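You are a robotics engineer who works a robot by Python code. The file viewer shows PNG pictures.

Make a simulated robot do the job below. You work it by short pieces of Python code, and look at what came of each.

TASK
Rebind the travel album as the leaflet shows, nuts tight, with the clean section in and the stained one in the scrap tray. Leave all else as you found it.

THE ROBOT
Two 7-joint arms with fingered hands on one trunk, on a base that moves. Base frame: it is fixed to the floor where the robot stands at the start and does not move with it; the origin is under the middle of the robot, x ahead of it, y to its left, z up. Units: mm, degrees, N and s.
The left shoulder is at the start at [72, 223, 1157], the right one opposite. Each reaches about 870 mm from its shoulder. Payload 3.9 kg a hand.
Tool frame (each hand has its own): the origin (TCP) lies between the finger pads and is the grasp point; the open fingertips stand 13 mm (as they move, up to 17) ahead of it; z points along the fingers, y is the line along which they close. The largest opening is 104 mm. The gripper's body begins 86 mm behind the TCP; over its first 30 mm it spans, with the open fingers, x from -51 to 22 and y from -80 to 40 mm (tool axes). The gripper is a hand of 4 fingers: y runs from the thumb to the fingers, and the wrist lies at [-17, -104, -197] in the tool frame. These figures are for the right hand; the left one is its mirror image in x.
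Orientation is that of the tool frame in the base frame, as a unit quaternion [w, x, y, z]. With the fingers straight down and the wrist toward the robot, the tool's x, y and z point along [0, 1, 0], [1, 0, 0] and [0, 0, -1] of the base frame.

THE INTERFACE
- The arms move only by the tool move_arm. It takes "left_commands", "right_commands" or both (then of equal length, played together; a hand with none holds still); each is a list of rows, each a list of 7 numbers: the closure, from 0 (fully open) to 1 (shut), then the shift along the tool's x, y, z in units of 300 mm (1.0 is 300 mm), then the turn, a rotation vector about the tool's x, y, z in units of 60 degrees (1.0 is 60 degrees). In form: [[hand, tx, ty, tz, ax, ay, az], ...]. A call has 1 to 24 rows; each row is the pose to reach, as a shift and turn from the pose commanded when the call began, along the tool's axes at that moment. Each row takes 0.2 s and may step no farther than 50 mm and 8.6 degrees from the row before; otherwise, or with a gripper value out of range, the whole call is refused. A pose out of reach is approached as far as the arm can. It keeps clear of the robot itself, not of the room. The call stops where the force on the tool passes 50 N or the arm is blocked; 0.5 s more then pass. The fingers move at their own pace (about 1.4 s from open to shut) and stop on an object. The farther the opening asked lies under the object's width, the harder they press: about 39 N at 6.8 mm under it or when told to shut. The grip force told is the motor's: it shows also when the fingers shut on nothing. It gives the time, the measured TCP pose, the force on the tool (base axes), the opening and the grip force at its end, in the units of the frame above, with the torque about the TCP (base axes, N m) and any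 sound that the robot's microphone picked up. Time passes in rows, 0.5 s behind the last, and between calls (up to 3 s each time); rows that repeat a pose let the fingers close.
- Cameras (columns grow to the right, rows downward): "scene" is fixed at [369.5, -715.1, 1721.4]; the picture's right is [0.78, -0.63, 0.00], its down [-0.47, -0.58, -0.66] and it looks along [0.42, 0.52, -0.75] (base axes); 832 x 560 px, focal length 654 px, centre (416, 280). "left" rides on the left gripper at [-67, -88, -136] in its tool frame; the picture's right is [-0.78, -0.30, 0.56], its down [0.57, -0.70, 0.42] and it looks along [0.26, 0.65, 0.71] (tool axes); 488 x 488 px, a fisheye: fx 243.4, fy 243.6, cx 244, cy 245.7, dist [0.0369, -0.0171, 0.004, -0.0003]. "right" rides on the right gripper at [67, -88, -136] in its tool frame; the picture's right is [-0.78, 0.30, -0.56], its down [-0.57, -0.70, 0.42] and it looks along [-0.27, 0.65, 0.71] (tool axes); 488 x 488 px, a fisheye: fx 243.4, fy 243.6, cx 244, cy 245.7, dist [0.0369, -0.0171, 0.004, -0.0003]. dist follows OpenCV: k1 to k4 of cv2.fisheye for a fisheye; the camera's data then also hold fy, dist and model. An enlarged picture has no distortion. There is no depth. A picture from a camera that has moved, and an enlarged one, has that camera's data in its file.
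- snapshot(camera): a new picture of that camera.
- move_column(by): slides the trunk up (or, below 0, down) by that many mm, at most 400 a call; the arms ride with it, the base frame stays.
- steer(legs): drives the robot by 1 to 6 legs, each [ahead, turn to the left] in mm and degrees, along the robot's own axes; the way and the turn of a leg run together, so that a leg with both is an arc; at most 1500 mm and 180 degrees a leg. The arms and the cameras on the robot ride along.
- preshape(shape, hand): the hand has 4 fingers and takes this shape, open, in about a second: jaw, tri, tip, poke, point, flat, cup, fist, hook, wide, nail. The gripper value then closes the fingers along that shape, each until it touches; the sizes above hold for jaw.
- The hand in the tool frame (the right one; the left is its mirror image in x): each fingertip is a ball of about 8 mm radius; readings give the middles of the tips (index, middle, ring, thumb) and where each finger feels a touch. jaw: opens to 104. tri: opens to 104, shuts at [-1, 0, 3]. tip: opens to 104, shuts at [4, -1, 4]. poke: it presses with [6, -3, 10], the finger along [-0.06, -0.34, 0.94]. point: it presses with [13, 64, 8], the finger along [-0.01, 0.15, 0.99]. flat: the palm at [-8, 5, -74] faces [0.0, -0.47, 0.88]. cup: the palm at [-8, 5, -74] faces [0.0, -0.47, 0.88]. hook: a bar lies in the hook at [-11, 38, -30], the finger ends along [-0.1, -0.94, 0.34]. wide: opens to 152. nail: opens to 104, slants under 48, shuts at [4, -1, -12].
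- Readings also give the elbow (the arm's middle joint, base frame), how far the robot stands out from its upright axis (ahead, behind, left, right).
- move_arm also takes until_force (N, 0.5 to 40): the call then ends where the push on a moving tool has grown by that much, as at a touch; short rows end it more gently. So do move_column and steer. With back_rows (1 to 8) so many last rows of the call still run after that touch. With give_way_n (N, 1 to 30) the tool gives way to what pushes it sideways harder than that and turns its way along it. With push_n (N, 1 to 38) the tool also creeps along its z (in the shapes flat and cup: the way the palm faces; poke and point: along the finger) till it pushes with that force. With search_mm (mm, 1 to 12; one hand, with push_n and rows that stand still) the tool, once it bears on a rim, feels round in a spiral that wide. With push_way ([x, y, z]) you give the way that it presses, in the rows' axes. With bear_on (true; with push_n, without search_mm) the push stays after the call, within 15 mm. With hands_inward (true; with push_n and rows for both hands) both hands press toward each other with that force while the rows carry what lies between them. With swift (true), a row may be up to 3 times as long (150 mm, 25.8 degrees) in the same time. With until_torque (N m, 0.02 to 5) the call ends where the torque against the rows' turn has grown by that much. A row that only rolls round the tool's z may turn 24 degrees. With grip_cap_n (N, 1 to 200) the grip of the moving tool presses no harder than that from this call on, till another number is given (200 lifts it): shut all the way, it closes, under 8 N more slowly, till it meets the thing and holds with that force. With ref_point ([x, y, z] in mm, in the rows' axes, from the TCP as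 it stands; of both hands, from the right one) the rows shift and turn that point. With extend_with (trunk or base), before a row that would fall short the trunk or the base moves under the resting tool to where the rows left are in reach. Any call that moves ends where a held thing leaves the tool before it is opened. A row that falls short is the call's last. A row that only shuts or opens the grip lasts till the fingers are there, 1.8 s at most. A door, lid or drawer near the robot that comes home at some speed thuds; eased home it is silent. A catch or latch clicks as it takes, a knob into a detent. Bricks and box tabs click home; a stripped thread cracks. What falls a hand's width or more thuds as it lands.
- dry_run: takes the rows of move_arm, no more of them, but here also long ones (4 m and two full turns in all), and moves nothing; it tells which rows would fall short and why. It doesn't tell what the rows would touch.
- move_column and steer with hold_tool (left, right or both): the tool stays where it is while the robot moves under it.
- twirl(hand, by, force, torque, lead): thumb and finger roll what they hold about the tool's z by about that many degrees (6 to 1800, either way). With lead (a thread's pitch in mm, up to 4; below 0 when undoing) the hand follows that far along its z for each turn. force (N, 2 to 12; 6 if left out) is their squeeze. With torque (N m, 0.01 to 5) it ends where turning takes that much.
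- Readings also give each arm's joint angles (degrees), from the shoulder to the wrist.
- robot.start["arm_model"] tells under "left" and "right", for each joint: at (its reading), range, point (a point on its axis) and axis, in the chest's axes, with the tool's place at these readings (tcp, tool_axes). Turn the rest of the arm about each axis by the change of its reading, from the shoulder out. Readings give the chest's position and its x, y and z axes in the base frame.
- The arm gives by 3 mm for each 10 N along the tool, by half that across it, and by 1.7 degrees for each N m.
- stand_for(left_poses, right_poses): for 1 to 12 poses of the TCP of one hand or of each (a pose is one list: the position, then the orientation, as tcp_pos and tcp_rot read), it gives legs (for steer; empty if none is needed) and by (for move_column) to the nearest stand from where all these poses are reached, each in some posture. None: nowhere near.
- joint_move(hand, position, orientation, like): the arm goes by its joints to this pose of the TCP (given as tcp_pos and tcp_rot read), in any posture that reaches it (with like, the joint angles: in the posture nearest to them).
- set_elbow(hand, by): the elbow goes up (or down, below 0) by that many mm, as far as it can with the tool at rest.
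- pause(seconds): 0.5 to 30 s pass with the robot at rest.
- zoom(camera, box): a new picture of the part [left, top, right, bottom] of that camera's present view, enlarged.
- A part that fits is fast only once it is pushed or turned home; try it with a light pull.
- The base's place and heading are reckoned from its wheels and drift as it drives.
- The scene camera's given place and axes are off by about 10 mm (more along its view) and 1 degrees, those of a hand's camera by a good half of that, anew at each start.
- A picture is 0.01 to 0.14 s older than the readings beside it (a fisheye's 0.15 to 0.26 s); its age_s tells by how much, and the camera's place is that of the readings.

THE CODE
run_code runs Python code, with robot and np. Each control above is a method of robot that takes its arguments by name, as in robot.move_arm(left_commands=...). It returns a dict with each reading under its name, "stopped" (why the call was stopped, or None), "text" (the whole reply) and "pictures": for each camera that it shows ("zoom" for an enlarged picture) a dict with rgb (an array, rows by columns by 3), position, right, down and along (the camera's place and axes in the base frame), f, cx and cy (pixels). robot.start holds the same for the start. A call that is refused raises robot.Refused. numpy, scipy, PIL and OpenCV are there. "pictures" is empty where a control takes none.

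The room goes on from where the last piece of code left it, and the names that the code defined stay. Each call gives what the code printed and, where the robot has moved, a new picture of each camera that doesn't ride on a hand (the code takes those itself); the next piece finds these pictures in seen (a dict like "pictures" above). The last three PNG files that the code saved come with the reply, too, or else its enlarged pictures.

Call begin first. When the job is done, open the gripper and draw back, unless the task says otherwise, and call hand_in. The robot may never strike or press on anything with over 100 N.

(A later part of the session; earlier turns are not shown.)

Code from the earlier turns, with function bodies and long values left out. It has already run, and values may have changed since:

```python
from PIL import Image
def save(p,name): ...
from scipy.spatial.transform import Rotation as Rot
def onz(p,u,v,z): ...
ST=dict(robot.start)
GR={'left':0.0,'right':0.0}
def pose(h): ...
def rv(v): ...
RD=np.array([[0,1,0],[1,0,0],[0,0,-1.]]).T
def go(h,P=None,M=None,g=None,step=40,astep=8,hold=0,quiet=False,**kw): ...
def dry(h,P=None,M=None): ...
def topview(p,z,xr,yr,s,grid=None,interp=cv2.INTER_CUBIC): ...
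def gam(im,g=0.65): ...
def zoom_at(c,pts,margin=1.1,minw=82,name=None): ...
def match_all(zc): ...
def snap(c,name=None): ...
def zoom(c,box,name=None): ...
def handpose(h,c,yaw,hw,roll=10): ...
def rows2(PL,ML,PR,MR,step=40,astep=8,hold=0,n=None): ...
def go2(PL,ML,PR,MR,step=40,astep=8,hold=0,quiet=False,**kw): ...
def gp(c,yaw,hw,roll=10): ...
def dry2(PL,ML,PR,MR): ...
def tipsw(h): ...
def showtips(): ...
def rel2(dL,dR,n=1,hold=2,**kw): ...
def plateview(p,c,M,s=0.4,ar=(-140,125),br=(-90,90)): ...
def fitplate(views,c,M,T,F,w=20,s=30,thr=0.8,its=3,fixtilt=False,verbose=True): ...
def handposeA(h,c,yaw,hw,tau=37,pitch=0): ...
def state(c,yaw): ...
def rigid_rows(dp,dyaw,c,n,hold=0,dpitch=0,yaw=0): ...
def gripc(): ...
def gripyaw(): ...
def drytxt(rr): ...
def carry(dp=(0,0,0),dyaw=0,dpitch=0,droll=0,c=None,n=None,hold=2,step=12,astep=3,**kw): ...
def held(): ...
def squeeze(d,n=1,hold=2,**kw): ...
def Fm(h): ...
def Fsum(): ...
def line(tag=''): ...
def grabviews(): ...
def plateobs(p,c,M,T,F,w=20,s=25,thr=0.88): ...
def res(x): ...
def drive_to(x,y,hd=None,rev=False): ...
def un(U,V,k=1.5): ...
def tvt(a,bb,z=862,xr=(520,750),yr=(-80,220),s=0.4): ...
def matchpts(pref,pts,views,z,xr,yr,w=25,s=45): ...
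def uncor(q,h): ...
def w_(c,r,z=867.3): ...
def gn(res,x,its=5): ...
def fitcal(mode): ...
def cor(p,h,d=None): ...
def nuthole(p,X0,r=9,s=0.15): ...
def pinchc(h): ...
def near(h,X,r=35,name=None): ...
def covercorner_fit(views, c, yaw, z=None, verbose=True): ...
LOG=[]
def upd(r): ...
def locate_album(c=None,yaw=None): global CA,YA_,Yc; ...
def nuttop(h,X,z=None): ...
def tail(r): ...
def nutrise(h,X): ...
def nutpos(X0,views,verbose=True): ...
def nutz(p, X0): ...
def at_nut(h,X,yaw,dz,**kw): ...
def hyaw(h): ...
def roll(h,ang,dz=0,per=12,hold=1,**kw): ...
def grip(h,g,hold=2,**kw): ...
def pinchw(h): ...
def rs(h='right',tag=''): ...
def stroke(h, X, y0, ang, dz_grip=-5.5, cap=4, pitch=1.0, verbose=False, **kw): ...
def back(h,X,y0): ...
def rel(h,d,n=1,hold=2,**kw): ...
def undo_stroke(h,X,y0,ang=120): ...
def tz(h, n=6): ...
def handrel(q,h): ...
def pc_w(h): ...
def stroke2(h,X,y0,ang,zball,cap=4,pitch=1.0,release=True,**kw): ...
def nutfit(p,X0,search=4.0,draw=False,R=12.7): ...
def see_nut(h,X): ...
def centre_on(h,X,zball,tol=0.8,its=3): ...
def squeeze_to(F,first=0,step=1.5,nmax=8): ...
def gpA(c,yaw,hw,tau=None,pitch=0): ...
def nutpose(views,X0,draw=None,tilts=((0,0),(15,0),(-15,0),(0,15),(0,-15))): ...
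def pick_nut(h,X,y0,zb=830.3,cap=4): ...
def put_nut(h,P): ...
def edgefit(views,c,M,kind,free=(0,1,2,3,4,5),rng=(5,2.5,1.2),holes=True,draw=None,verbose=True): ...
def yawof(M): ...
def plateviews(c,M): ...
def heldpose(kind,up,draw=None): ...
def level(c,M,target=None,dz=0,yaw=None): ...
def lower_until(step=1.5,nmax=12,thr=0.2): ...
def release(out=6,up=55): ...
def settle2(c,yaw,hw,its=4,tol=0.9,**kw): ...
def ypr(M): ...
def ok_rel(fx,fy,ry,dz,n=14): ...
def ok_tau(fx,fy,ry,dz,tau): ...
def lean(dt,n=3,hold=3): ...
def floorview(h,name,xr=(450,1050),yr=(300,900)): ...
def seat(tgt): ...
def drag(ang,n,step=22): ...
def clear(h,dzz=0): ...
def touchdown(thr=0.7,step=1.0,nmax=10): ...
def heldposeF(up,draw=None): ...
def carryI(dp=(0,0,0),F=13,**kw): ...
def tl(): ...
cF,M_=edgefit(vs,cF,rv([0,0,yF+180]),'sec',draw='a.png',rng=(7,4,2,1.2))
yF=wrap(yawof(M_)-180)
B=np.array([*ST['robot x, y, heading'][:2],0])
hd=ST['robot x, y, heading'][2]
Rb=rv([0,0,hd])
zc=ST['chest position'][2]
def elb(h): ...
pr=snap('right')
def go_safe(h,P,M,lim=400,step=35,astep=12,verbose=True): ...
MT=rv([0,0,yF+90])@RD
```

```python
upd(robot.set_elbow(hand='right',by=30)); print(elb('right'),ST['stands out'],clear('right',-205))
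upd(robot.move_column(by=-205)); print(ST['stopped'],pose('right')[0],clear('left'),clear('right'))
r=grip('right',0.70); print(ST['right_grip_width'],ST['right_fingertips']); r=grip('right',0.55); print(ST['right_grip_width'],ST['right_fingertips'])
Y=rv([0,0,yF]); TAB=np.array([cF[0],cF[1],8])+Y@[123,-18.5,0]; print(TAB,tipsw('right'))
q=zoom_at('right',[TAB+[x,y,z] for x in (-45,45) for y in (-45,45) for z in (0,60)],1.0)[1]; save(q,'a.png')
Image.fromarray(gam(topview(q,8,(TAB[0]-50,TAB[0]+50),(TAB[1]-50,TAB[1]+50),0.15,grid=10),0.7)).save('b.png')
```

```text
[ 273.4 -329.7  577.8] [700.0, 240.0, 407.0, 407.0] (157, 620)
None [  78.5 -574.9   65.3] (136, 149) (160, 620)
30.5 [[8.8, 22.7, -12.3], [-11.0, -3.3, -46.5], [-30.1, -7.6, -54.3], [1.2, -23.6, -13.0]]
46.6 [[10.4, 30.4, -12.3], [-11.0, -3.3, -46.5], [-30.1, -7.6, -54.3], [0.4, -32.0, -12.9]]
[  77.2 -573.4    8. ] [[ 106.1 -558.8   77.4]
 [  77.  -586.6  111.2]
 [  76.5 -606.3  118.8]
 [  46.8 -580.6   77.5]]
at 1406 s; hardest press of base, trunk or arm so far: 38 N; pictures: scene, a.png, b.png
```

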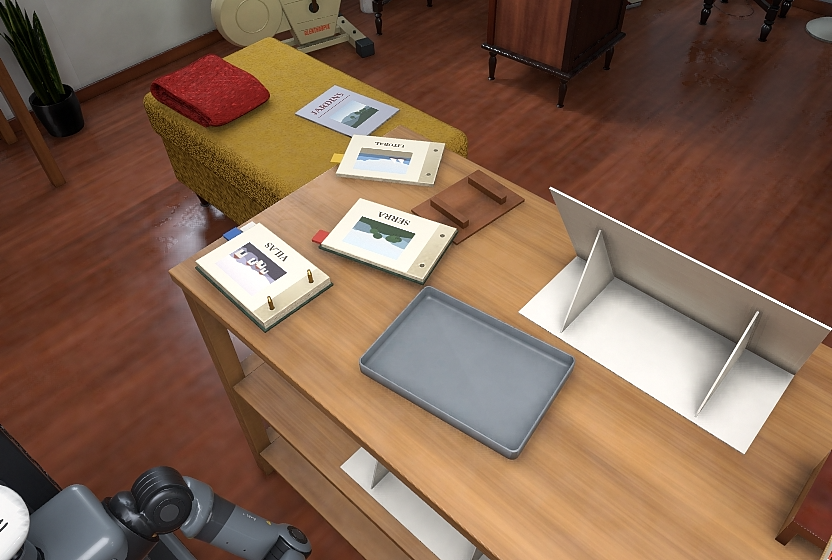

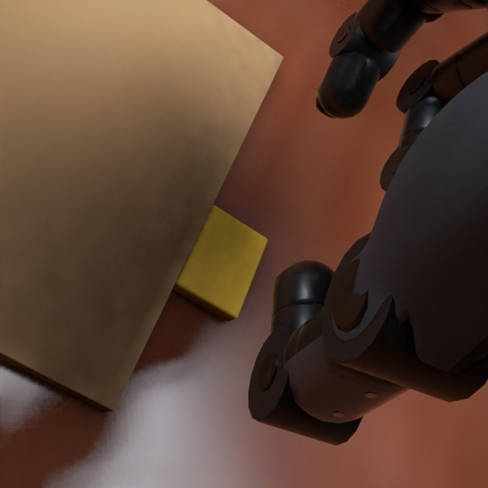

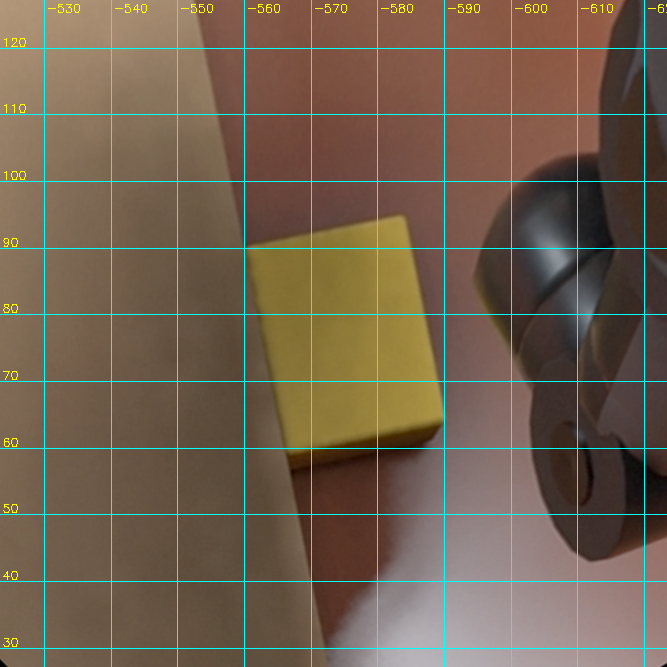

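```python
TAB=np.array([77.0,-574.5,8.]); MT=rv([0,0,yF+90-9])@RD
def mid2(h='right'): t=tipsw(h); return (t[0]+t[3])/2
def touchs(): return [x for x in LOG[-1]['text'].split('\n') if 'touch' in x]
PM=np.array([5.0,-0.5,-12.6])
go('right',TAB*[1,1,0]+[0,0,24]-MT@PM,MT,step=15,hold=2,quiet=True); e=TAB-mid2(); print(e,tipsw('right')[[0,3]])
rel('right',[e[0],e[1],-8],n=3,hold=2); print(mid2(),clear('right'))
r=rel('right',[0,0,-10],n=10,hold=0,until_force=2); print(tipsw('right')[[0,3]],ST['right_wrist_force'],touchs())
q=zoom_at('right',[TAB+[x,y,z] for x in (-40,40) for y in (-30,30) for z in (0,30)],1.0)[1]; save(q,'a.png')
q2=zoom_at('left',[TAB+[x,y,z] for x in (-40,40) for y in (-30,30) for z in (0,30)],1.0)[1]; Image.fromarray(gam(np.hstack([q['rgb'],q2['rgb']]),0.6)).save('a.png')
```

```text
[  1.7  -1.3 -16.2] [[ 106.5 -567.3   23.6]
 [  44.1 -579.2   24.8]]
[  76.3 -574.6   16.7] (126, 623)
   !! STOP 1411.1 stopped in row 10 (right hand): the force on the tool changed by as much as was asked; the commanded pose now lies on the row's line, as far along as the tool got
[[ 109.  -568.2    8.9]
 [  46.6 -580.1   10. ]] [-1.1, 0.6, 1.0] ['right_touch: [[14.0, 25.7, -3.7], -, -, -]']
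at 1411 s; hardest press of base, trunk or arm so far: 38 N; pictures: scene, a.png
```

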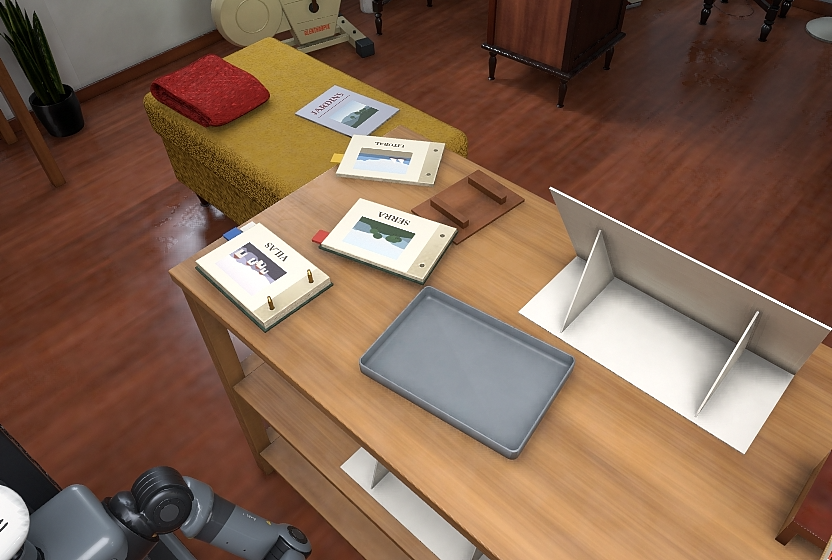

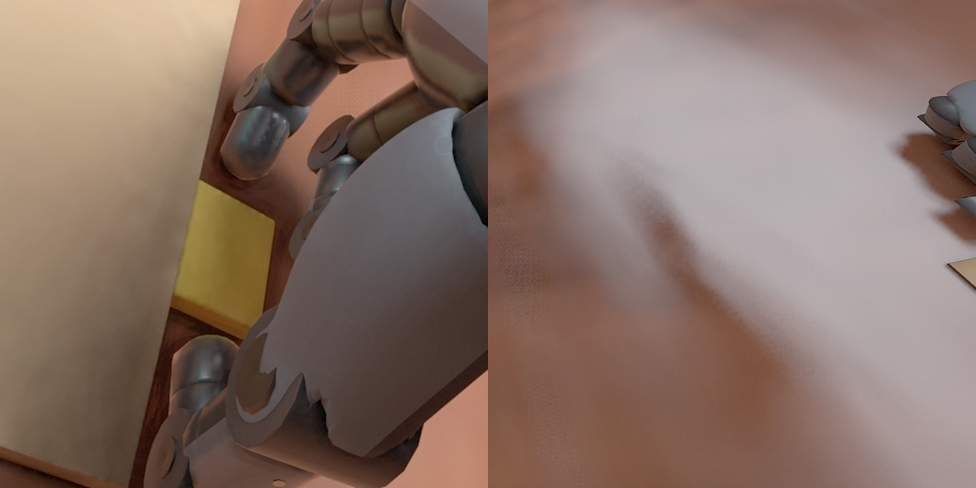

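```python
GR['right']=1.0
r=upd(robot.move_arm(right_commands=[[1.0,0,0,0,0,0,0]]*6,grip_cap_n=8,push_n=2)); print(ST['right_grip_width'],ST['right_grip_force'],tipsw('right')[[0,3]],ST['right_wrist_force'],touchs(),clear('right'))
def arc(h,piv,axis,ang,n,hold=2,dp=(0,0,0),**kw):
    p_,M_=pose(h); w=np.array(axis)*ang; dp=np.array(dp,float)
    rows=[[GR[h]]+[float(x) for x in M_.T@dp*i/n/300]+[float(x) for x in M_.T@w*i/n/60] for i in range(1,n+1)]
    return upd(robot.move_arm(**{h+'_commands':rows+[rows[-1]]*hold},ref_point=[float(x) for x in M_.T@(np.array(piv)-p_)],**kw))
Y=rv([0,0,yF]); SP=TAB*[1,1,0]+Y@[-234,0,0]
for i in range(3):
    arc('right',SP,Y[:,1],-2.8,n=3,hold=4); print(mid2(),ST['right_grip_width'],Fm('right'),touchs(),clear('right'))
q=zoom_at('right',[TAB+[x,y,z] for x in (-60,90) for y in (-30,90) for z in (0,50)],1.0)[1]; Image.fromarray(gam(q['rgb'],0.6)).save('a.png')
```

```text
26.0 8.4 [[  96.8 -570.5    8.3]
 [  55.5 -580.1    9.3]] [-1.3, 0.0, 4.2] ['right_touch: [[7.9, 15.2, -11.2], -, -, [2.0, -18.1, -10.4]]'] (122, 621)
[  77.6 -575.    16.6] 25.3 [ 0.4 -0.  -0.9] ['right_touch: [[8.0, 14.4, -11.5], -, -, [1.3, -17.1, -11.8]]'] (126, 622)
[  77.5 -572.6   30.4] 24.9 [ 0.4  0.4 -1.1] ['right_touch: [[7.7, 14.2, -11.3], -, -, [1.1, -16.6, -11.3]]'] (129, 622)
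[  76.2 -570.7   41.7] 24.9 [ 0.1 -0.3 -0.9] ['right_touch: [[8.0, 14.3, -11.6], -, -, [1.5, -17.0, -10.9]]'] (131, 624)
at 1418 s; hardest press of base, trunk or arm so far: 38 N; pictures: scene, a.png
```

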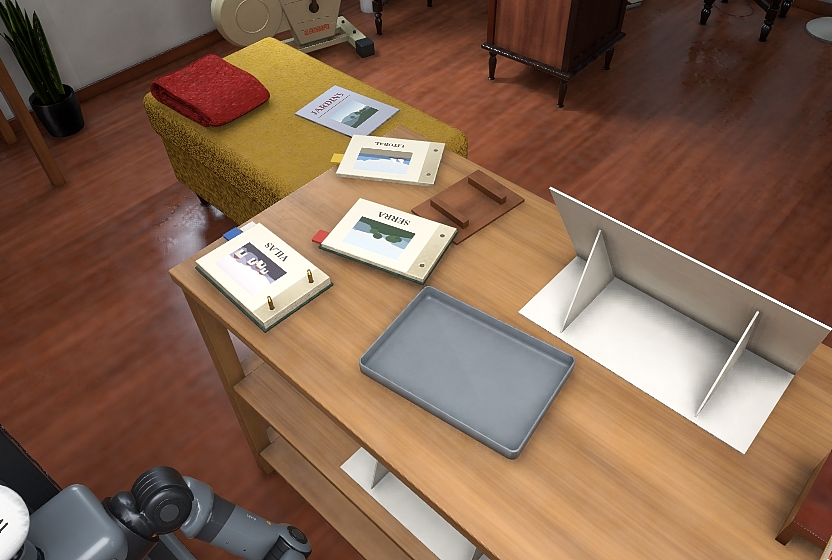

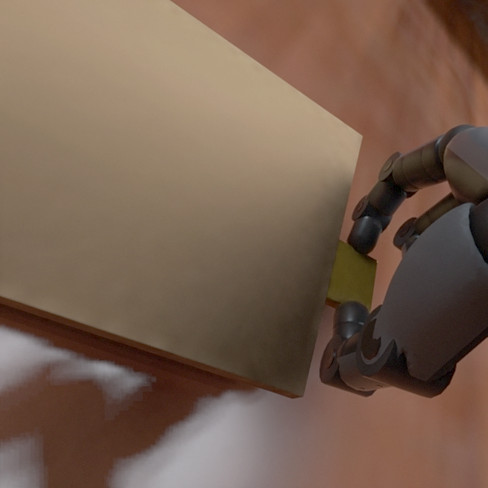

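```python
B=np.array([*ST['robot x, y, heading'][:2],0]); hd=ST['robot x, y, heading'][2]; Rb=rv([0,0,hd])
C0=np.array([cF[0],cF[1]-1,0.])
def Lp(a,b,z,tau=45): return handposeA('left',C0+Y@[a,0,z],yF,b-8,tau)
for args in [(45,130,150),(45,100,12),(45,72,12),(30,72,12),(45,72,30)]:
    print(args,dry('left',*Lp(*args))[:330])
print(elb('left'),ST['left_joint angles'])
```

```text
(45, 130, 150) every row is in reach
left fingertips at the last pose, as now bent (base frame): [[211.0, -489.0, 150.0], [205.0, -469.0, 150.0], [202.0, -447.0, 151.0], [154.0, -491.0, 206.0]]
(45, 100, 12) every row is in reach
left fingertips at the last pose, as now bent (base frame): [[181.0, -495.0, 12.0], [175.0, -475.0, 12.0], [173.0, -453.0, 13.0], [125.0, -497.0, 68.0]]
(45, 72, 12) every row is in reach
left fingertips at the last pose, as now bent (base frame): [[154.0, -500.0, 12.0], [148.0, -480.0, 12.0], [145.0, -458.0, 13.0], [97.0, -502.0, 68.0]]
(30, 72, 12) every row is in reach
left fingertips at the last pose, as now bent (base frame): [[151.0, -486.0, 12.0], [145.0, -466.0, 12.0], [142.0, -443.0, 13.0], [94.0, -488.0, 68.0]]
(45, 72, 30) every row is in reach
left fingertips at the last pose, as now bent (base frame): [[154.0, -500.0, 30.0], [148.0, -480.0, 30.0], [145.0, -458.0, 31.0], [97.0, -502.0, 86.0]]
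[240.1 333.1 349.9] [28.1, 27.2, -9.5, 116.4, 12.9, -82.8, 26.5]
at 1418 s; hardest press of base, trunk or arm so far: 38 N; pictures: scene
```

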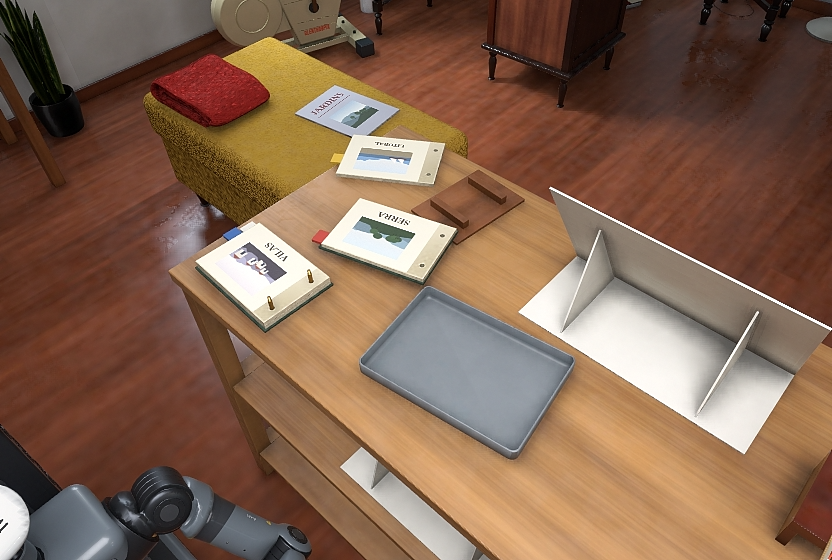

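```python
def go_safe(h,P,M,lim=385,cmin=112,step=28,astep=9,verbose=True):
    for k in range(50):
        p_,M_=pose(h); d=np.array(P)-p_; w=np.degrees(Rot.from_matrix(M@M_.T).as_rotvec())
        n=max(np.linalg.norm(d)/step,np.linalg.norm(w)/astep)
        f=1 if n<=1.3 else 1/n
        r=go(h,p_+d*f,rv(w*f)@M_,quiet=True); e=elb(h)
        if r['stopped']: print('stopped',e); return False
        if clear(h)[0]<cmin+10: upd(robot.set_elbow(hand=h,by=30))
        elif abs(e[1])>lim and clear(h)[0]>cmin+35: upd(robot.set_elbow(hand=h,by=-30))
        e=elb(h)
        if abs(e[1])>lim+12 or clear(h)[0]<cmin: print('elbow limit',e,clear(h),pose(h)[0],ST[h+'_joint angles']); return False
        if f==1: break
    if verbose: print(h,pose(h)[0],'elbow',elb(h),ST[h+'_joint angles'],ST['stands out'],clear(h))
    return True
ok=go_safe('left',*Lp(75,110,130))
if ok: ok=go_safe('left',*Lp(55,98,40))
print(mid2(),ST['right_grip_width'],Fm('right'))
pl=snap('left'); pr=snap('right'); Image.fromarray(gam(np.hstack([pl['rgb'],pr['rgb']]),0.7)).save('a.png')
```

```text
left [ 172.3 -518.   161.1] elbow [222.7 375.6 365.2] [27.7, 40.0, -51.0, 112.2, 46.8, -85.8, 156.1] [580.0, 240.0, 453.0, 415.0] (149, 107)
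left [ 156.3 -500.3   70.8] elbow [227.5 372.  369. ] [30.3, 40.1, -66.1, 103.6, 43.9, -70.7, 161.0] [580.0, 240.0, 445.0, 415.0] (123, 111)
[  76.7 -571.6   40.9] 25.3 [-0.1  0.8 -0.7]
at 1437 s; hardest press of base, trunk or arm so far: 38 N; pictures: scene, a.png
```

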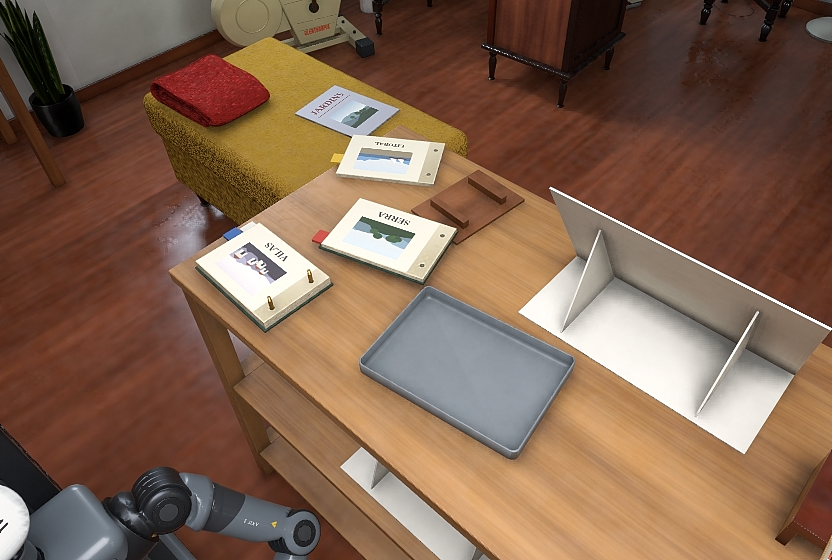

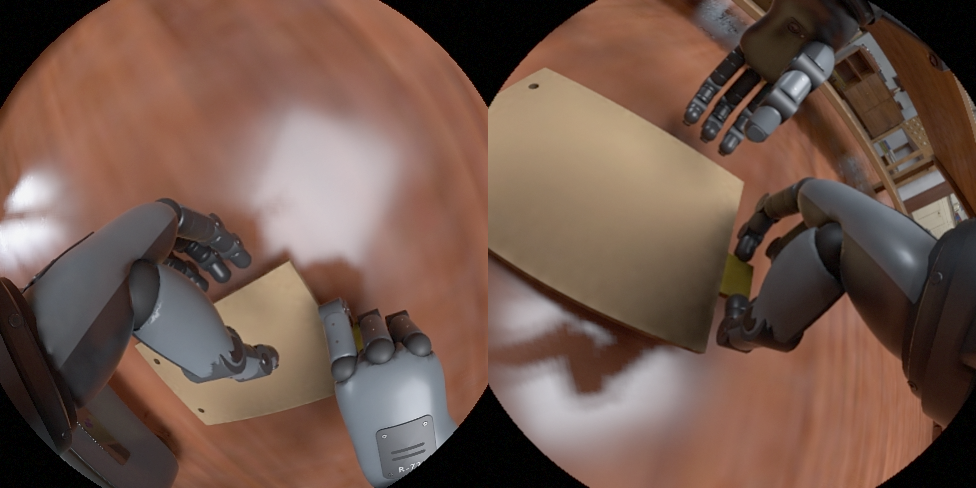

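```python
arc('right',SP,Y[:,1],-5,n=5,hold=3); print(mid2(),ST['right_grip_width'],Fm('right'),touchs())
ok=go_safe('left',*Lp(55,97,19),step=12)
if ok: ok=go_safe('left',*Lp(55,72,19),step=12)
rel('left',[0,0,0],hold=3); print((tipsw('left')-C0)@Y,Fm('left'),Fm('right'),touchs())
pl=snap('left'); pr=snap('right'); Image.fromarray(gam(np.hstack([pl['rgb'],pr['rgb']]),0.7)).save('a.png')
```

```text
[  75.8 -568.4   61. ] 25.4 [ 0.3 -0.4 -1. ] ['right_touch: [[6.7, 15.1, -8.6], -, -, [1.2, -16.3, -9.9]]']
left [ 154.  -499.9   51.8] elbow [251.8 375.1 385.3] [36.9, 41.5, -75.4, 100.5, 47.1, -63.6, 164.4] [573.0, 240.0, 439.0, 433.0] (134, 107)
left [ 130.4 -505.7   48.5] elbow [267.7 359.  388.5] [40.8, 38.6, -79.5, 98.5, 47.8, -62.4, 168.5] [573.0, 240.0, 423.0, 434.0] (134, 122)
[[76.  72.7 18.7]
 [55.6 71.2 18.3]
 [32.9 73.6 19.2]
 [67.3 17.6 74.6]] [-0.3 -0.1  0. ] [ 0.  -0.  -1.1] ['right_touch: [[6.7, 13.6, -8.5], -, -, [1.1, -16.7, -9.9]]']
at 1443 s; hardest press of base, trunk or arm so far: 38 N; pictures: scene, a.png
```

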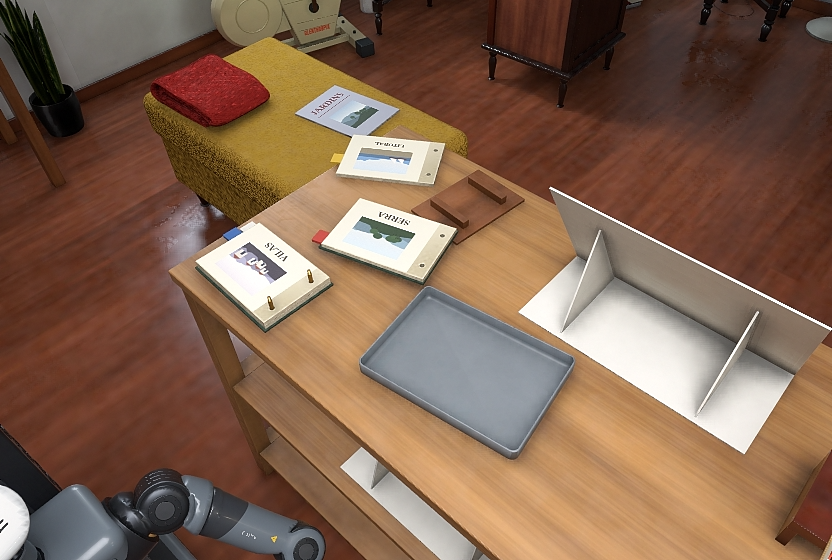

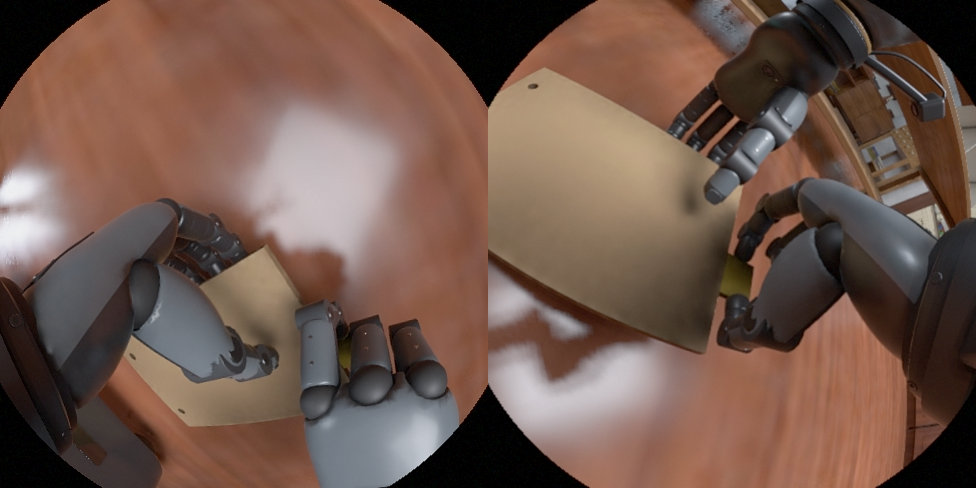

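```python
rel('left',Y@[0,-3,0],hold=1)
arc('right',SP,Y[:,1],2.6,n=3,hold=4); print(mid2(),Fm('right'),Fm('left'),touchs())
S_=C0+Y@[-111,-76,0]; K_=C0+Y@[33,69,27]; ax=(K_-S_)/np.linalg.norm(K_-S_)
for i in range(6):
    arc('right',S_,ax,2.6,n=2,hold=4); print(i,mid2(),ST['right_grip_width'],Fm('right'),Fm('left'),clear('right'))
    if Fm('right')[2]>0.5 or ST['stopped']: break
print(touchs())
pl=snap('left'); pr=snap('right'); Image.fromarray(gam(np.hstack([pl['rgb'],pr['rgb']]),0.7)).save('a.png')
```

```text
[  73.5 -569.3   50.6] [-0.3  0.3 -0.5] [ 0.   0.2 -0.8] ['left_touch: [-, -, [33.7, 37.5, -8.4], -]', 'right_touch: [[3.0, 13.9, -4.8], -, -, [-1.0, -18.8, -5.5]]']
0 [  75.  -570.3   45. ] 25.3 [ 0.  -0.1 -0.1] [ 0.2 -0.1 -0.7] (133, 629)
1 [  75.  -570.5   40.2] 25.4 [-0.3  0.1 -0.5] [ 0.  -0.3 -0.6] (134, 635)
2 [  76.8 -572.    34.8] 24.7 [-0.7  0.  -0.4] [ 0.9  0.2 -1.3] (130, 639)
3 [  75.9 -571.9   29. ] 24.6 [-0.2  0.   0.1] [ 0.4  0.  -1.4] (129, 645)
4 [  75.8 -573.9   24.6] 24.9 [-2.  -0.5  3. ] [ 1.1  0.4 -2. ] (125, 650)
['left_touch: [[-10.8, 37.4, -7.0], -, -, -]', 'right_touch: [[4.6, 14.0, -4.7], -, -, [-1.5, -18.1, -4.2]]']
at 1452 s; hardest press of base, trunk or arm so far: 38 N; pictures: scene, a.png
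```

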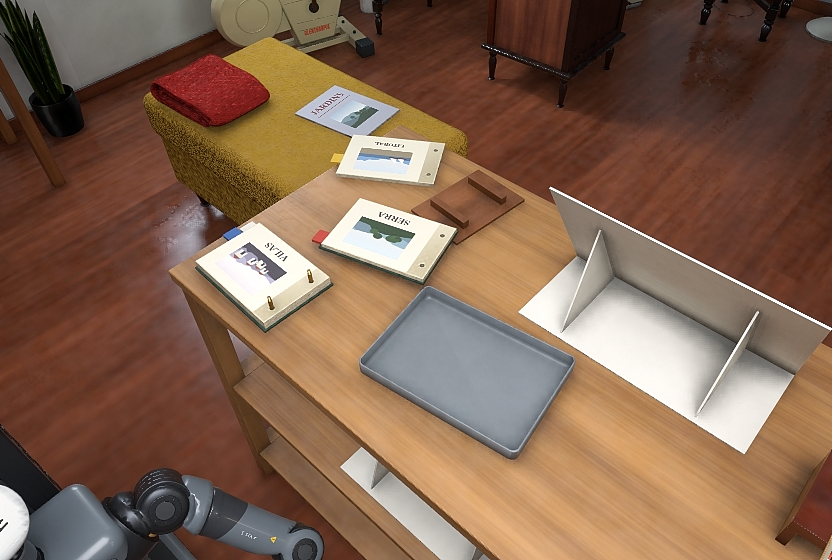

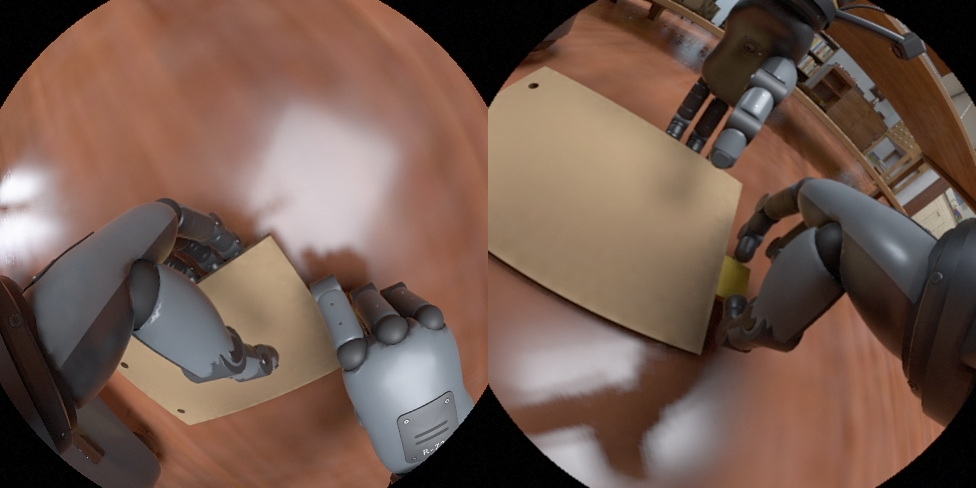

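```python
rel('right',[0,0,1.5],hold=1); grip('right',0.52); print(Fm('left'),touchs(),tipsw('right')[[0,3]])
rel('right',[0,0,22],n=3,hold=2)
Mt=Y@rv([11,0,0]); ct=C0+Y@[0,-3.3,0]+[0,0,75.8*np.sin(np.radians(11))+9.3]
pts=[ct+Mt@[a,b_,0] for a in (-60,140) for b_ in (-84,84)]
vs=[zoom_at(h,pts,1.0)[1] for h in ('left','right')]
ct,Mq=edgefit(vs,ct,Mt@rv([0,0,180]),'sec',draw='a.png',rng=(7,4,2,1.2)); Mt=Mq@rv([0,0,180]); print(Rot.from_matrix(Mt).as_euler('ZYX',degrees=True))
TC=ct+Mt@[123,-18.5,-4.75]; print(TC, 'low edge z',(ct+Mt@[110,-75.8,-9.5])[2],(ct+Mt@[-110,-75.8,-9.5])[2])
```

```text
[ 0.6  0.2 -0.9] ['left_touch: [[-11.6, 36.0, -7.3], -, -, -]'] [[ 109.5 -567.1   30.4]
 [  45.4 -580.8   19.9]]
sec [  67.2 -449.1   23. ] ypr [101.87, -0.18, -10.64] inl 135 / 170 rms 0.26
[-78.1   0.2  10.6]
[  75.5 -573.    14.5] low edge z -0.6642224634043572 0.03526049826496447
at 1456 s; hardest press of base, trunk or arm so far: 38 N; pictures: scene, a.png
```

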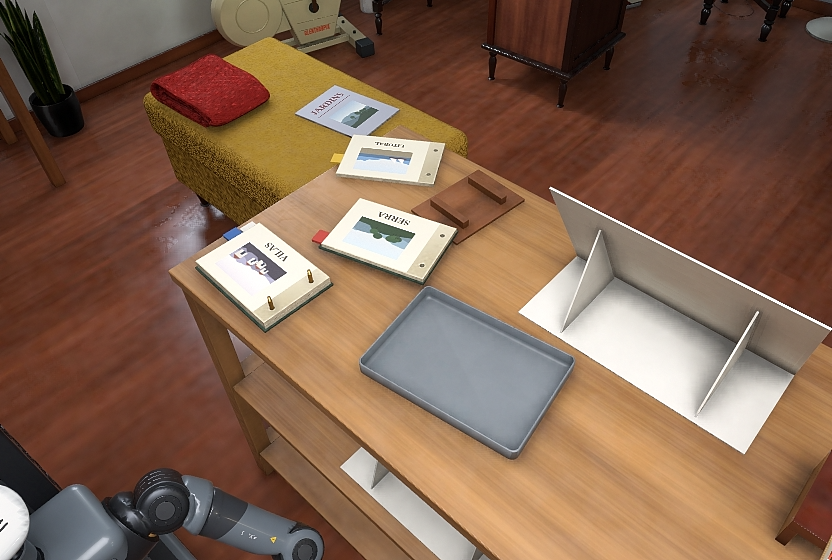

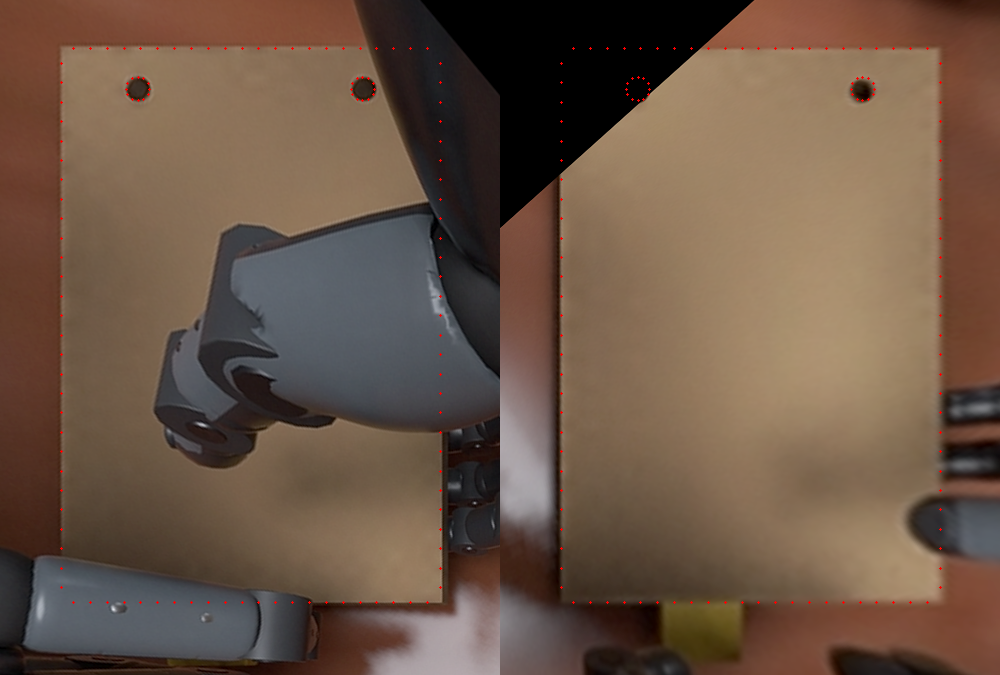

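```python
rel('left',Y@[0,-1.8,8],n=4,hold=3); rel('right',[0,0,4],hold=2)
ct=ct+[0,0,4]; Mt=Mt@rv([3.1,0,0]); pts=[ct+Mt@[a,b_,0] for a in (-60,140) for b_ in (-84,84)]
vs=[zoom_at(h,pts,1.0)[1] for h in ('left','right')]
ct,Mq=edgefit(vs,ct,Mt@rv([0,0,180]),'sec',rng=(5,2.5,1.2)); Mt=Mq@rv([0,0,180])
zlow=(ct+Mt@[110,-75.8,-9.5])[2]; TC=ct+Mt@[122.5,-18.5,-4.75]-[0,0,zlow]; print(TC,zlow)
grip('right',0.58)
MP=Mt@rv([0,0,81])@RD; PM=np.array([4.8,-0.6,-12.6])
go('right',TC+Mt@[0,0,14]-MP@PM,MP,step=10,astep=3,hold=2,quiet=True)
for k in range(3):
    e=TC-mid2(); rel('right',e*(1 if k==0 else 0.6),n=3 if k==0 else 1,hold=3); print((tipsw('right')[[0,3]]-TC)@Mt,Fm('right'),clear('right'))
q=zoom_at('right',[TC+[x,y,z] for x in (-40,40) for y in (-25,25) for z in (-10,20)],1.0)[1]; Image.fromarray(gam(q['rgb'],0.6)).save('a.png')
```

```text
sec [  63.6 -450.4   25.8] ypr [100.92, -0.09, -14.11] inl 128 / 154 rms 0.28
[  70.3 -573.8   18.6] -2.0417087658068276
[[  1.9  29.1  -0.1]
 [  1.4 -30.3   1.1]] [-0.  -0.1 -0.1] (116, 671)
[[  1.2  30.4  -0.2]
 [  0.8 -29.    1. ]] [ 0.2  0.2 -0.2] (117, 670)
[[  0.3  31.4  -0.4]
 [ -0.2 -27.9   0.8]] [-0.1  0.   0.2] (118, 669)
at 1464 s; hardest press of base, trunk or arm so far: 38 N; pictures: scene, a.png
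```

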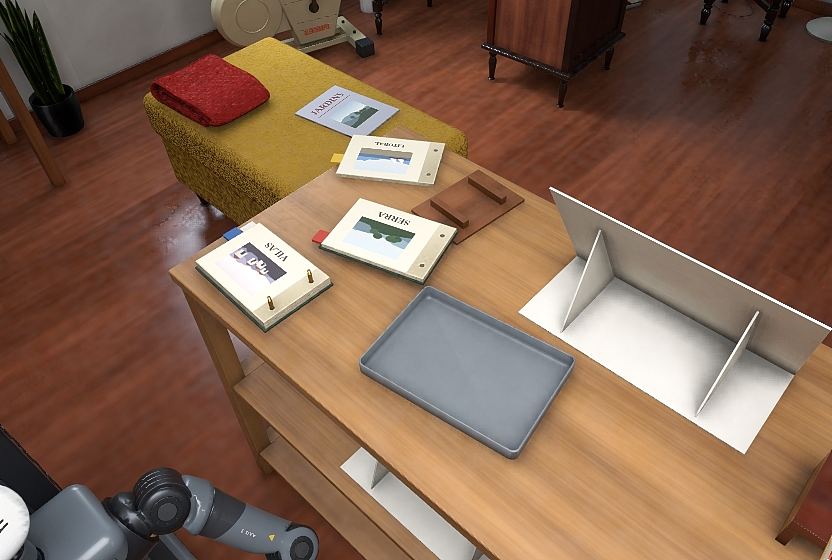

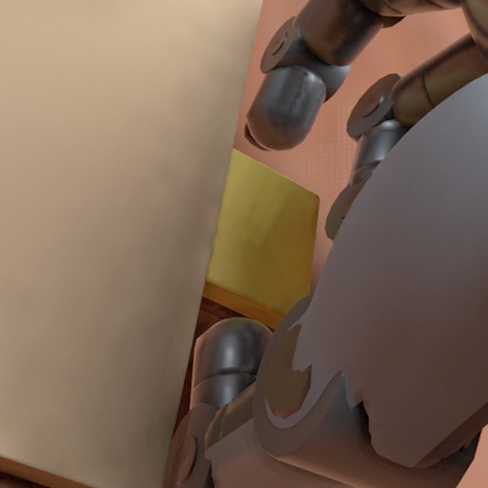

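```python
rel('right',Mt@[0,-0.8,-0.9],hold=2)
GR['right']=1.0
upd(robot.move_arm(right_commands=[[1.0,0,0,0,0,0,0]]*5,grip_cap_n=7))
def pin(tag=''): print(tag,mid2(),'w',ST['right_grip_width'],'gf',ST['right_grip_force'],'F',Fm('right'),'T',ST['right_wrist_torque'],ST['right_fingertips'][0],ST['right_fingertips'][3],touchs(),clear('right'))
pin('closed')
S_=ct+Mt@[-110.8,-75.8,-9.5]; S_[2]=0; Y=rv([0,0,yawof(Mt)])
for i in range(2): arc('right',S_,Y[:,1],-4,n=3,hold=3); pin(i)
rel('left',Y@[0,25,0],n=3,hold=1); print(Fm('left')); pin('free')
```

```text
closed [  69.1 -575.3   19.7] w 27.0 gf 7.1 F [-0.4  0.   0.4] T [0.01, 0.0, -0.02] [9.2, 19.8, -11.9] [-0.6, -22.9, -13.1] ['left_touch: [[-10.8, 34.2, -2.3], -, -, -]', 'right_touch: [[7.7, 14.5, -12.0], -, -, [1.2, -16.9, -13.5]]'] (118, 671)
0 [  69.3 -573.6   33.1] w 27.1 gf 7.0 F [ 0.   0.  -0.9] T [-0.01, 0.07, -0.05] [9.0, 19.9, -11.1] [-0.6, -22.9, -13.1] ['right_touch: [[8.0, 14.9, -11.9], -, -, [1.6, -16.7, -13.8]]'] (127, 672)
1 [  68.8 -570.2   50.2] w 27.1 gf 7.4 F [ 0.1  0.  -1.2] T [0.01, 0.06, -0.04] [9.0, 19.9, -11.1] [0.1, -22.3, -13.9] ['right_touch: [[8.2, 14.3, -11.3], -, -, [1.2, -16.3, -13.7]]'] (131, 672)
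[ 0.4 -0.2  0. ]
free [  68.7 -569.5   49.7] w 26.6 gf 7.0 F [ 0.7 -0.7 -1.3] T [0.01, 0.09, 0.0] [9.0, 19.9, -11.1] [1.6, -23.0, -13.4] ['right_touch: [[8.1, 15.5, -12.4], -, -, [1.3, -16.2, -12.0]]'] (131, 672)
at 1471 s; hardest press of base, trunk or arm so far: 38 N; pictures: scene
```

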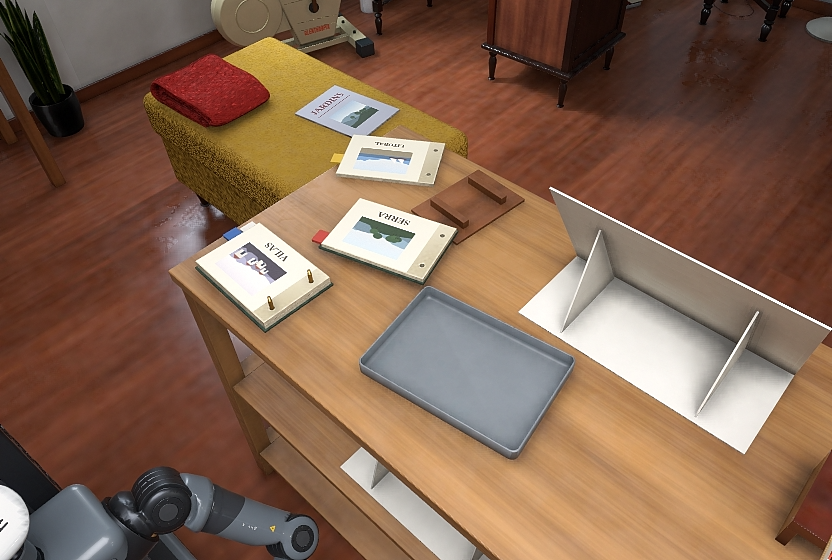

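```python
ax=(mid2()-S_); ax/=np.linalg.norm(ax)
arc('right',S_,ax,-7,n=3,hold=2); pin(0); arc('right',S_,ax,-6.5,n=3,hold=3); pin(1)
M_=pose('right')[1]; d=tipsw('right')[0]-tipsw('right')[3]; print('tip line',d,np.degrees(np.arcsin(d[2]/np.linalg.norm(d))),M_[:,2])
ok=go_safe('left',*Lp(70,120,110))
if ok: go_safe('left',B+Rb@[640,240,ST['chest position'][2]-120],rv([0,0,hd])@rv([0,-20,0])@RD,lim=375)
pin('left away')
pr=snap('right'); Image.fromarray(gam(pr['rgb'],0.7)).save('a.png')
```

```text
0 [  68.4 -569.4   50.7] w 26.6 gf 6.9 F [ 0.  -0.2 -1.1] T [-0.03, 0.07, -0.02] [9.0, 19.9, -11.1] [1.6, -23.0, -13.4] ['right_touch: [[8.0, 14.6, -12.0], -, -, [2.5, -17.8, -11.8]]'] (136, 654)
1 [  66.9 -569.8   48.5] w 26.4 gf 6.3 F [-0.3 -0.1 -1.4] T [-0.03, 0.03, -0.02] [9.5, 19.0, -11.7] [0.3, -24.5, -11.8] ['right_touch: [[8.2, 13.7, -11.8], -, -, [2.8, -17.4, -11.9]]'] (133, 635)
tip line [43.3 10.2  0.3] 0.385905585540042 [ 0.1 -0.2 -1. ]
left [ 177.6 -510.4  139.9] elbow [213.3 380.8 363.3] [25.7, 40.4, -51.8, 111.4, 45.7, -83.7, 155.3] [577.0, 240.0, 456.0, 432.0] (142, 102)
left [ 378.4 -630.4  441.8] elbow [232.9 362.4 362.6] [27.6, 33.3, -10.4, 117.5, 17.4, -81.7, 29.9] [697.0, 240.0, 438.0, 433.0] (163, 120)
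left away [  68.2 -569.6   48.6] w 25.9 gf 7.3 F [ 0.5 -0.3 -1.2] T [0.01, -0.05, 0.01] [8.6, 19.8, -10.4] [1.4, -22.6, -12.7] ['right_touch: [[8.2, 14.5, -10.3], -, -, [1.7, -17.3, -12.5]]'] (132, 635)
at 1492 s; hardest press of base, trunk or arm so far: 38 N; pictures: scene, a.png
```

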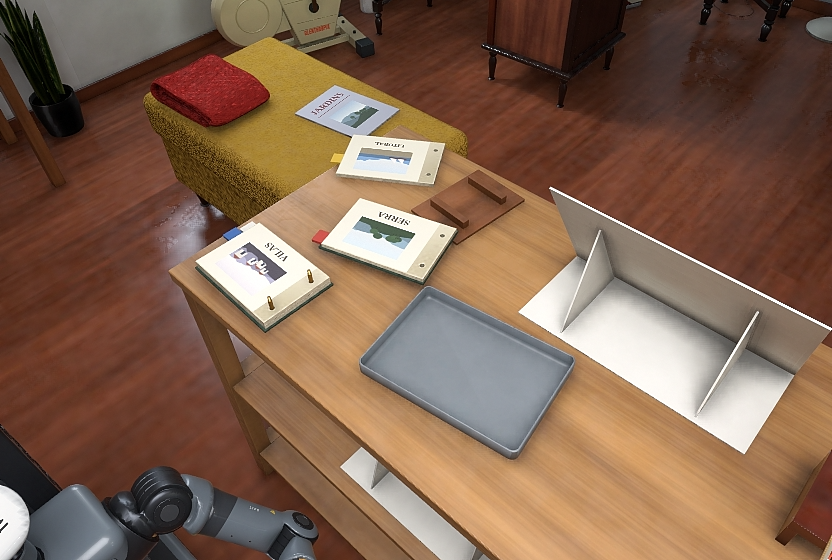

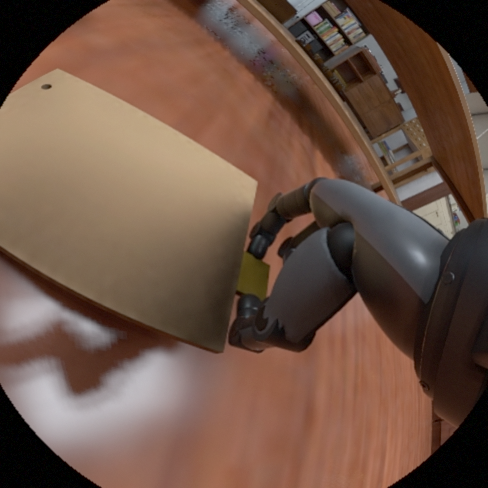

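```python
for i in range(5):
    upd(robot.move_column(by=42)); pin(i)
    if ST['stopped'] or ST['right_grip_width']<23: break
pr=snap('right'); pl=snap('left'); Image.fromarray(gam(np.hstack([pl['rgb'],pr['rgb']]),0.7)).save('a.png')
q=zoom_at('right',[mid2()+[x,y,z] for x in (-35,35) for y in (-20,20) for z in (-30,15)],1.0)[1]; Image.fromarray(gam(q['rgb'],0.6)).save('b.png')
```

```text
0 [  67.4 -569.7   91.6] w 26.2 gf 7.1 F [ 0.2 -0.5 -1.2] T [-0.04, -0.03, 0.01] [9.0, 19.4, -12.0] [1.4, -22.6, -12.7] ['right_touch: [[8.2, 13.6, -11.7], -, -, [2.5, -17.7, -12.3]]'] (154, 635)
1 [  67.9 -570.   134.7] w 26.2 gf 6.9 F [-0.1  1.3 -0.8] T [-0.03, -0.01, 0.02] [9.0, 19.4, -12.0] [1.4, -22.6, -12.7] ['right_touch: [[7.3, 13.8, -12.3], -, -, [2.0, -16.8, -12.9]]'] (181, 635)
2 [  68.4 -569.8  177.7] w 26.2 gf 6.7 F [-0.2  0.3 -0.7] T [0.0, -0.02, -0.01] [9.0, 19.4, -12.0] [1.4, -22.6, -12.7] ['right_touch: [[8.3, 13.8, -11.9], -, -, [1.9, -16.9, -12.3]]'] (210, 634)
3 [  68.  -570.2  218.4] w 26.3 gf 6.7 F [-0.4 -0.3 -1.6] T [-0.01, -0.02, 0.01] [9.0, 19.4, -12.0] [1.4, -22.6, -12.7] ['right_touch: [[8.5, 14.3, -12.1], -, -, [2.2, -16.9, -12.8]]'] (243, 635)
4 [  67.6 -569.5  259.6] w 26.3 gf 7.5 F [-0.1  0.4 -1.8] T [0.0, 0.03, -0.03] [9.0, 19.4, -12.0] [1.4, -22.6, -12.7] ['right_touch: [[7.9, 14.9, -12.8], -, -, [1.6, -16.6, -12.4]]'] (275, 635)
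at 1498 s; hardest press of base, trunk or arm so far: 38 N; pictures: scene, a.png, b.png
```

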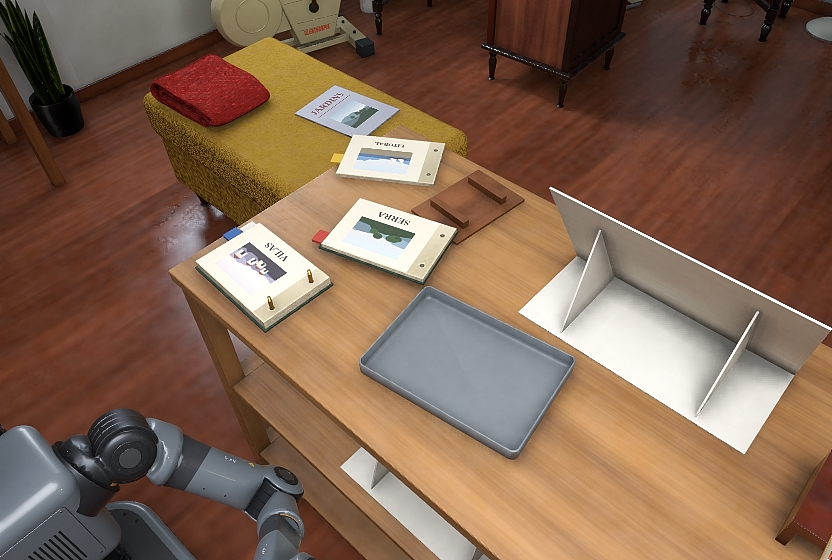

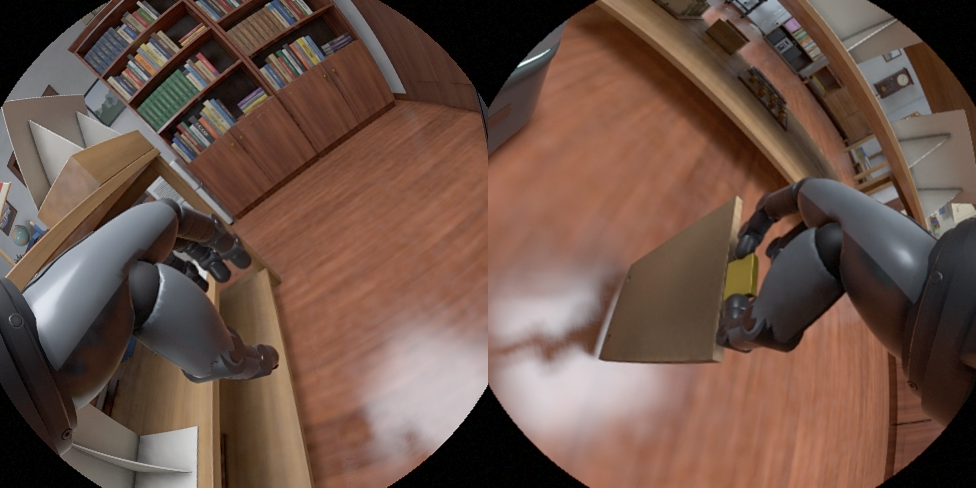

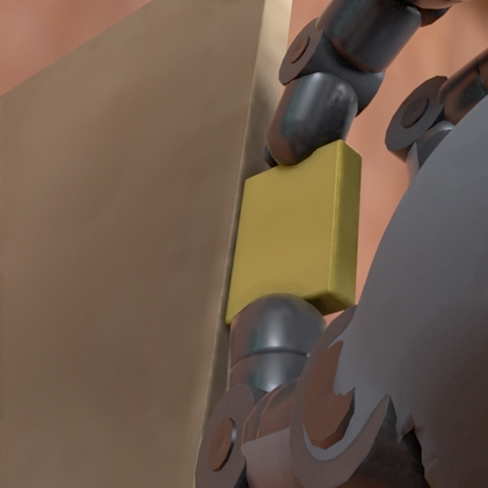

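```python
upd(robot.move_arm(right_commands=[[1.0,0,0,0,0,0,0]]*4,grip_cap_n=11)); pin('11N')
upd(robot.set_elbow(hand='right',by=-50)); print(elb('right'),ST['stands out'])
m=mid2(); MN=rv([0,0,hd])@RD
go_safe('right',m+[0,0,10]+Rb@[20,-50,0]-MN@PM,MN,lim=335,step=25,astep=8); pin('turned')
upd(robot.steer(legs=[[-120,0]])); pin('back'); upd(robot.steer(legs=[[120,0]])); pin('fwd'); print(ST['robot x, y, heading'],ST['stands out'])
q=zoom_at('right',[mid2()+[x,y,z] for x in (-25,25) for y in (-25,25) for z in (-30,15)],1.0)[1]; pr=snap('right'); Image.fromarray(gam(np.hstack([q['rgb'],pr['rgb']]),0.6)).save('b.png')
```

```text
11N [  67.  -570.6  259.9] w 26.2 gf 11.3 F [ 0.2  0.1 -2. ] T [-0.03, 0.06, 0.0] [8.6, 18.6, -12.0] [0.2, -23.2, -12.3] ['right_touch: [[8.3, 15.1, -11.8], -, -, [1.9, -16.6, -10.0]]'] (274, 635)
[ 189.  -304.9  518.2] [697.0, 240.0, 437.0, 384.0]
right [  17.3 -600.1  256.2] elbow [ 124.3 -254.7  489.1] [5.9, 9.6, -32.1, 85.6, -12.0, -55.2, 40.6] [697.0, 240.0, 437.0, 326.0] (206, 601)
turned [  21.5 -597.8  268.6] w 25.7 gf 11.1 F [-0.1  0.  -2.4] T [0.01, 0.01, -0.02] [8.6, 19.5, -12.1] [0.4, -22.6, -12.8] ['right_touch: [[7.7, 14.6, -11.4], -, -, [2.2, -16.9, -11.5]]'] (206, 601)
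back [   1.  -477.8  269.5] w 25.6 gf 10.4 F [ 0.4 -0.8 -1.7] T [0.02, 0.04, -0.02] [8.6, 19.5, -12.1] [0.4, -22.6, -12.8] ['right_touch: [[7.2, 15.1, -10.6], -, -, [1.9, -17.9, -11.8]]'] (206, 606)
fwd [  19.5 -598.7  269.7] w 25.6 gf 10.3 F [ 0.1 -0.9 -2.1] T [0.02, 0.0, 0.05] [8.6, 19.5, -12.1] [0.4, -22.6, -12.8] ['right_touch: [[8.0, 15.2, -11.8], -, -, [1.7, -17.4, -12.0]]'] (206, 604)
[33.9, -42.7, -80.2] [697.0, 240.0, 437.0, 327.0]
at 1510 s; hardest press of base, trunk or arm so far: 38 N; pictures: scene, b.png
```

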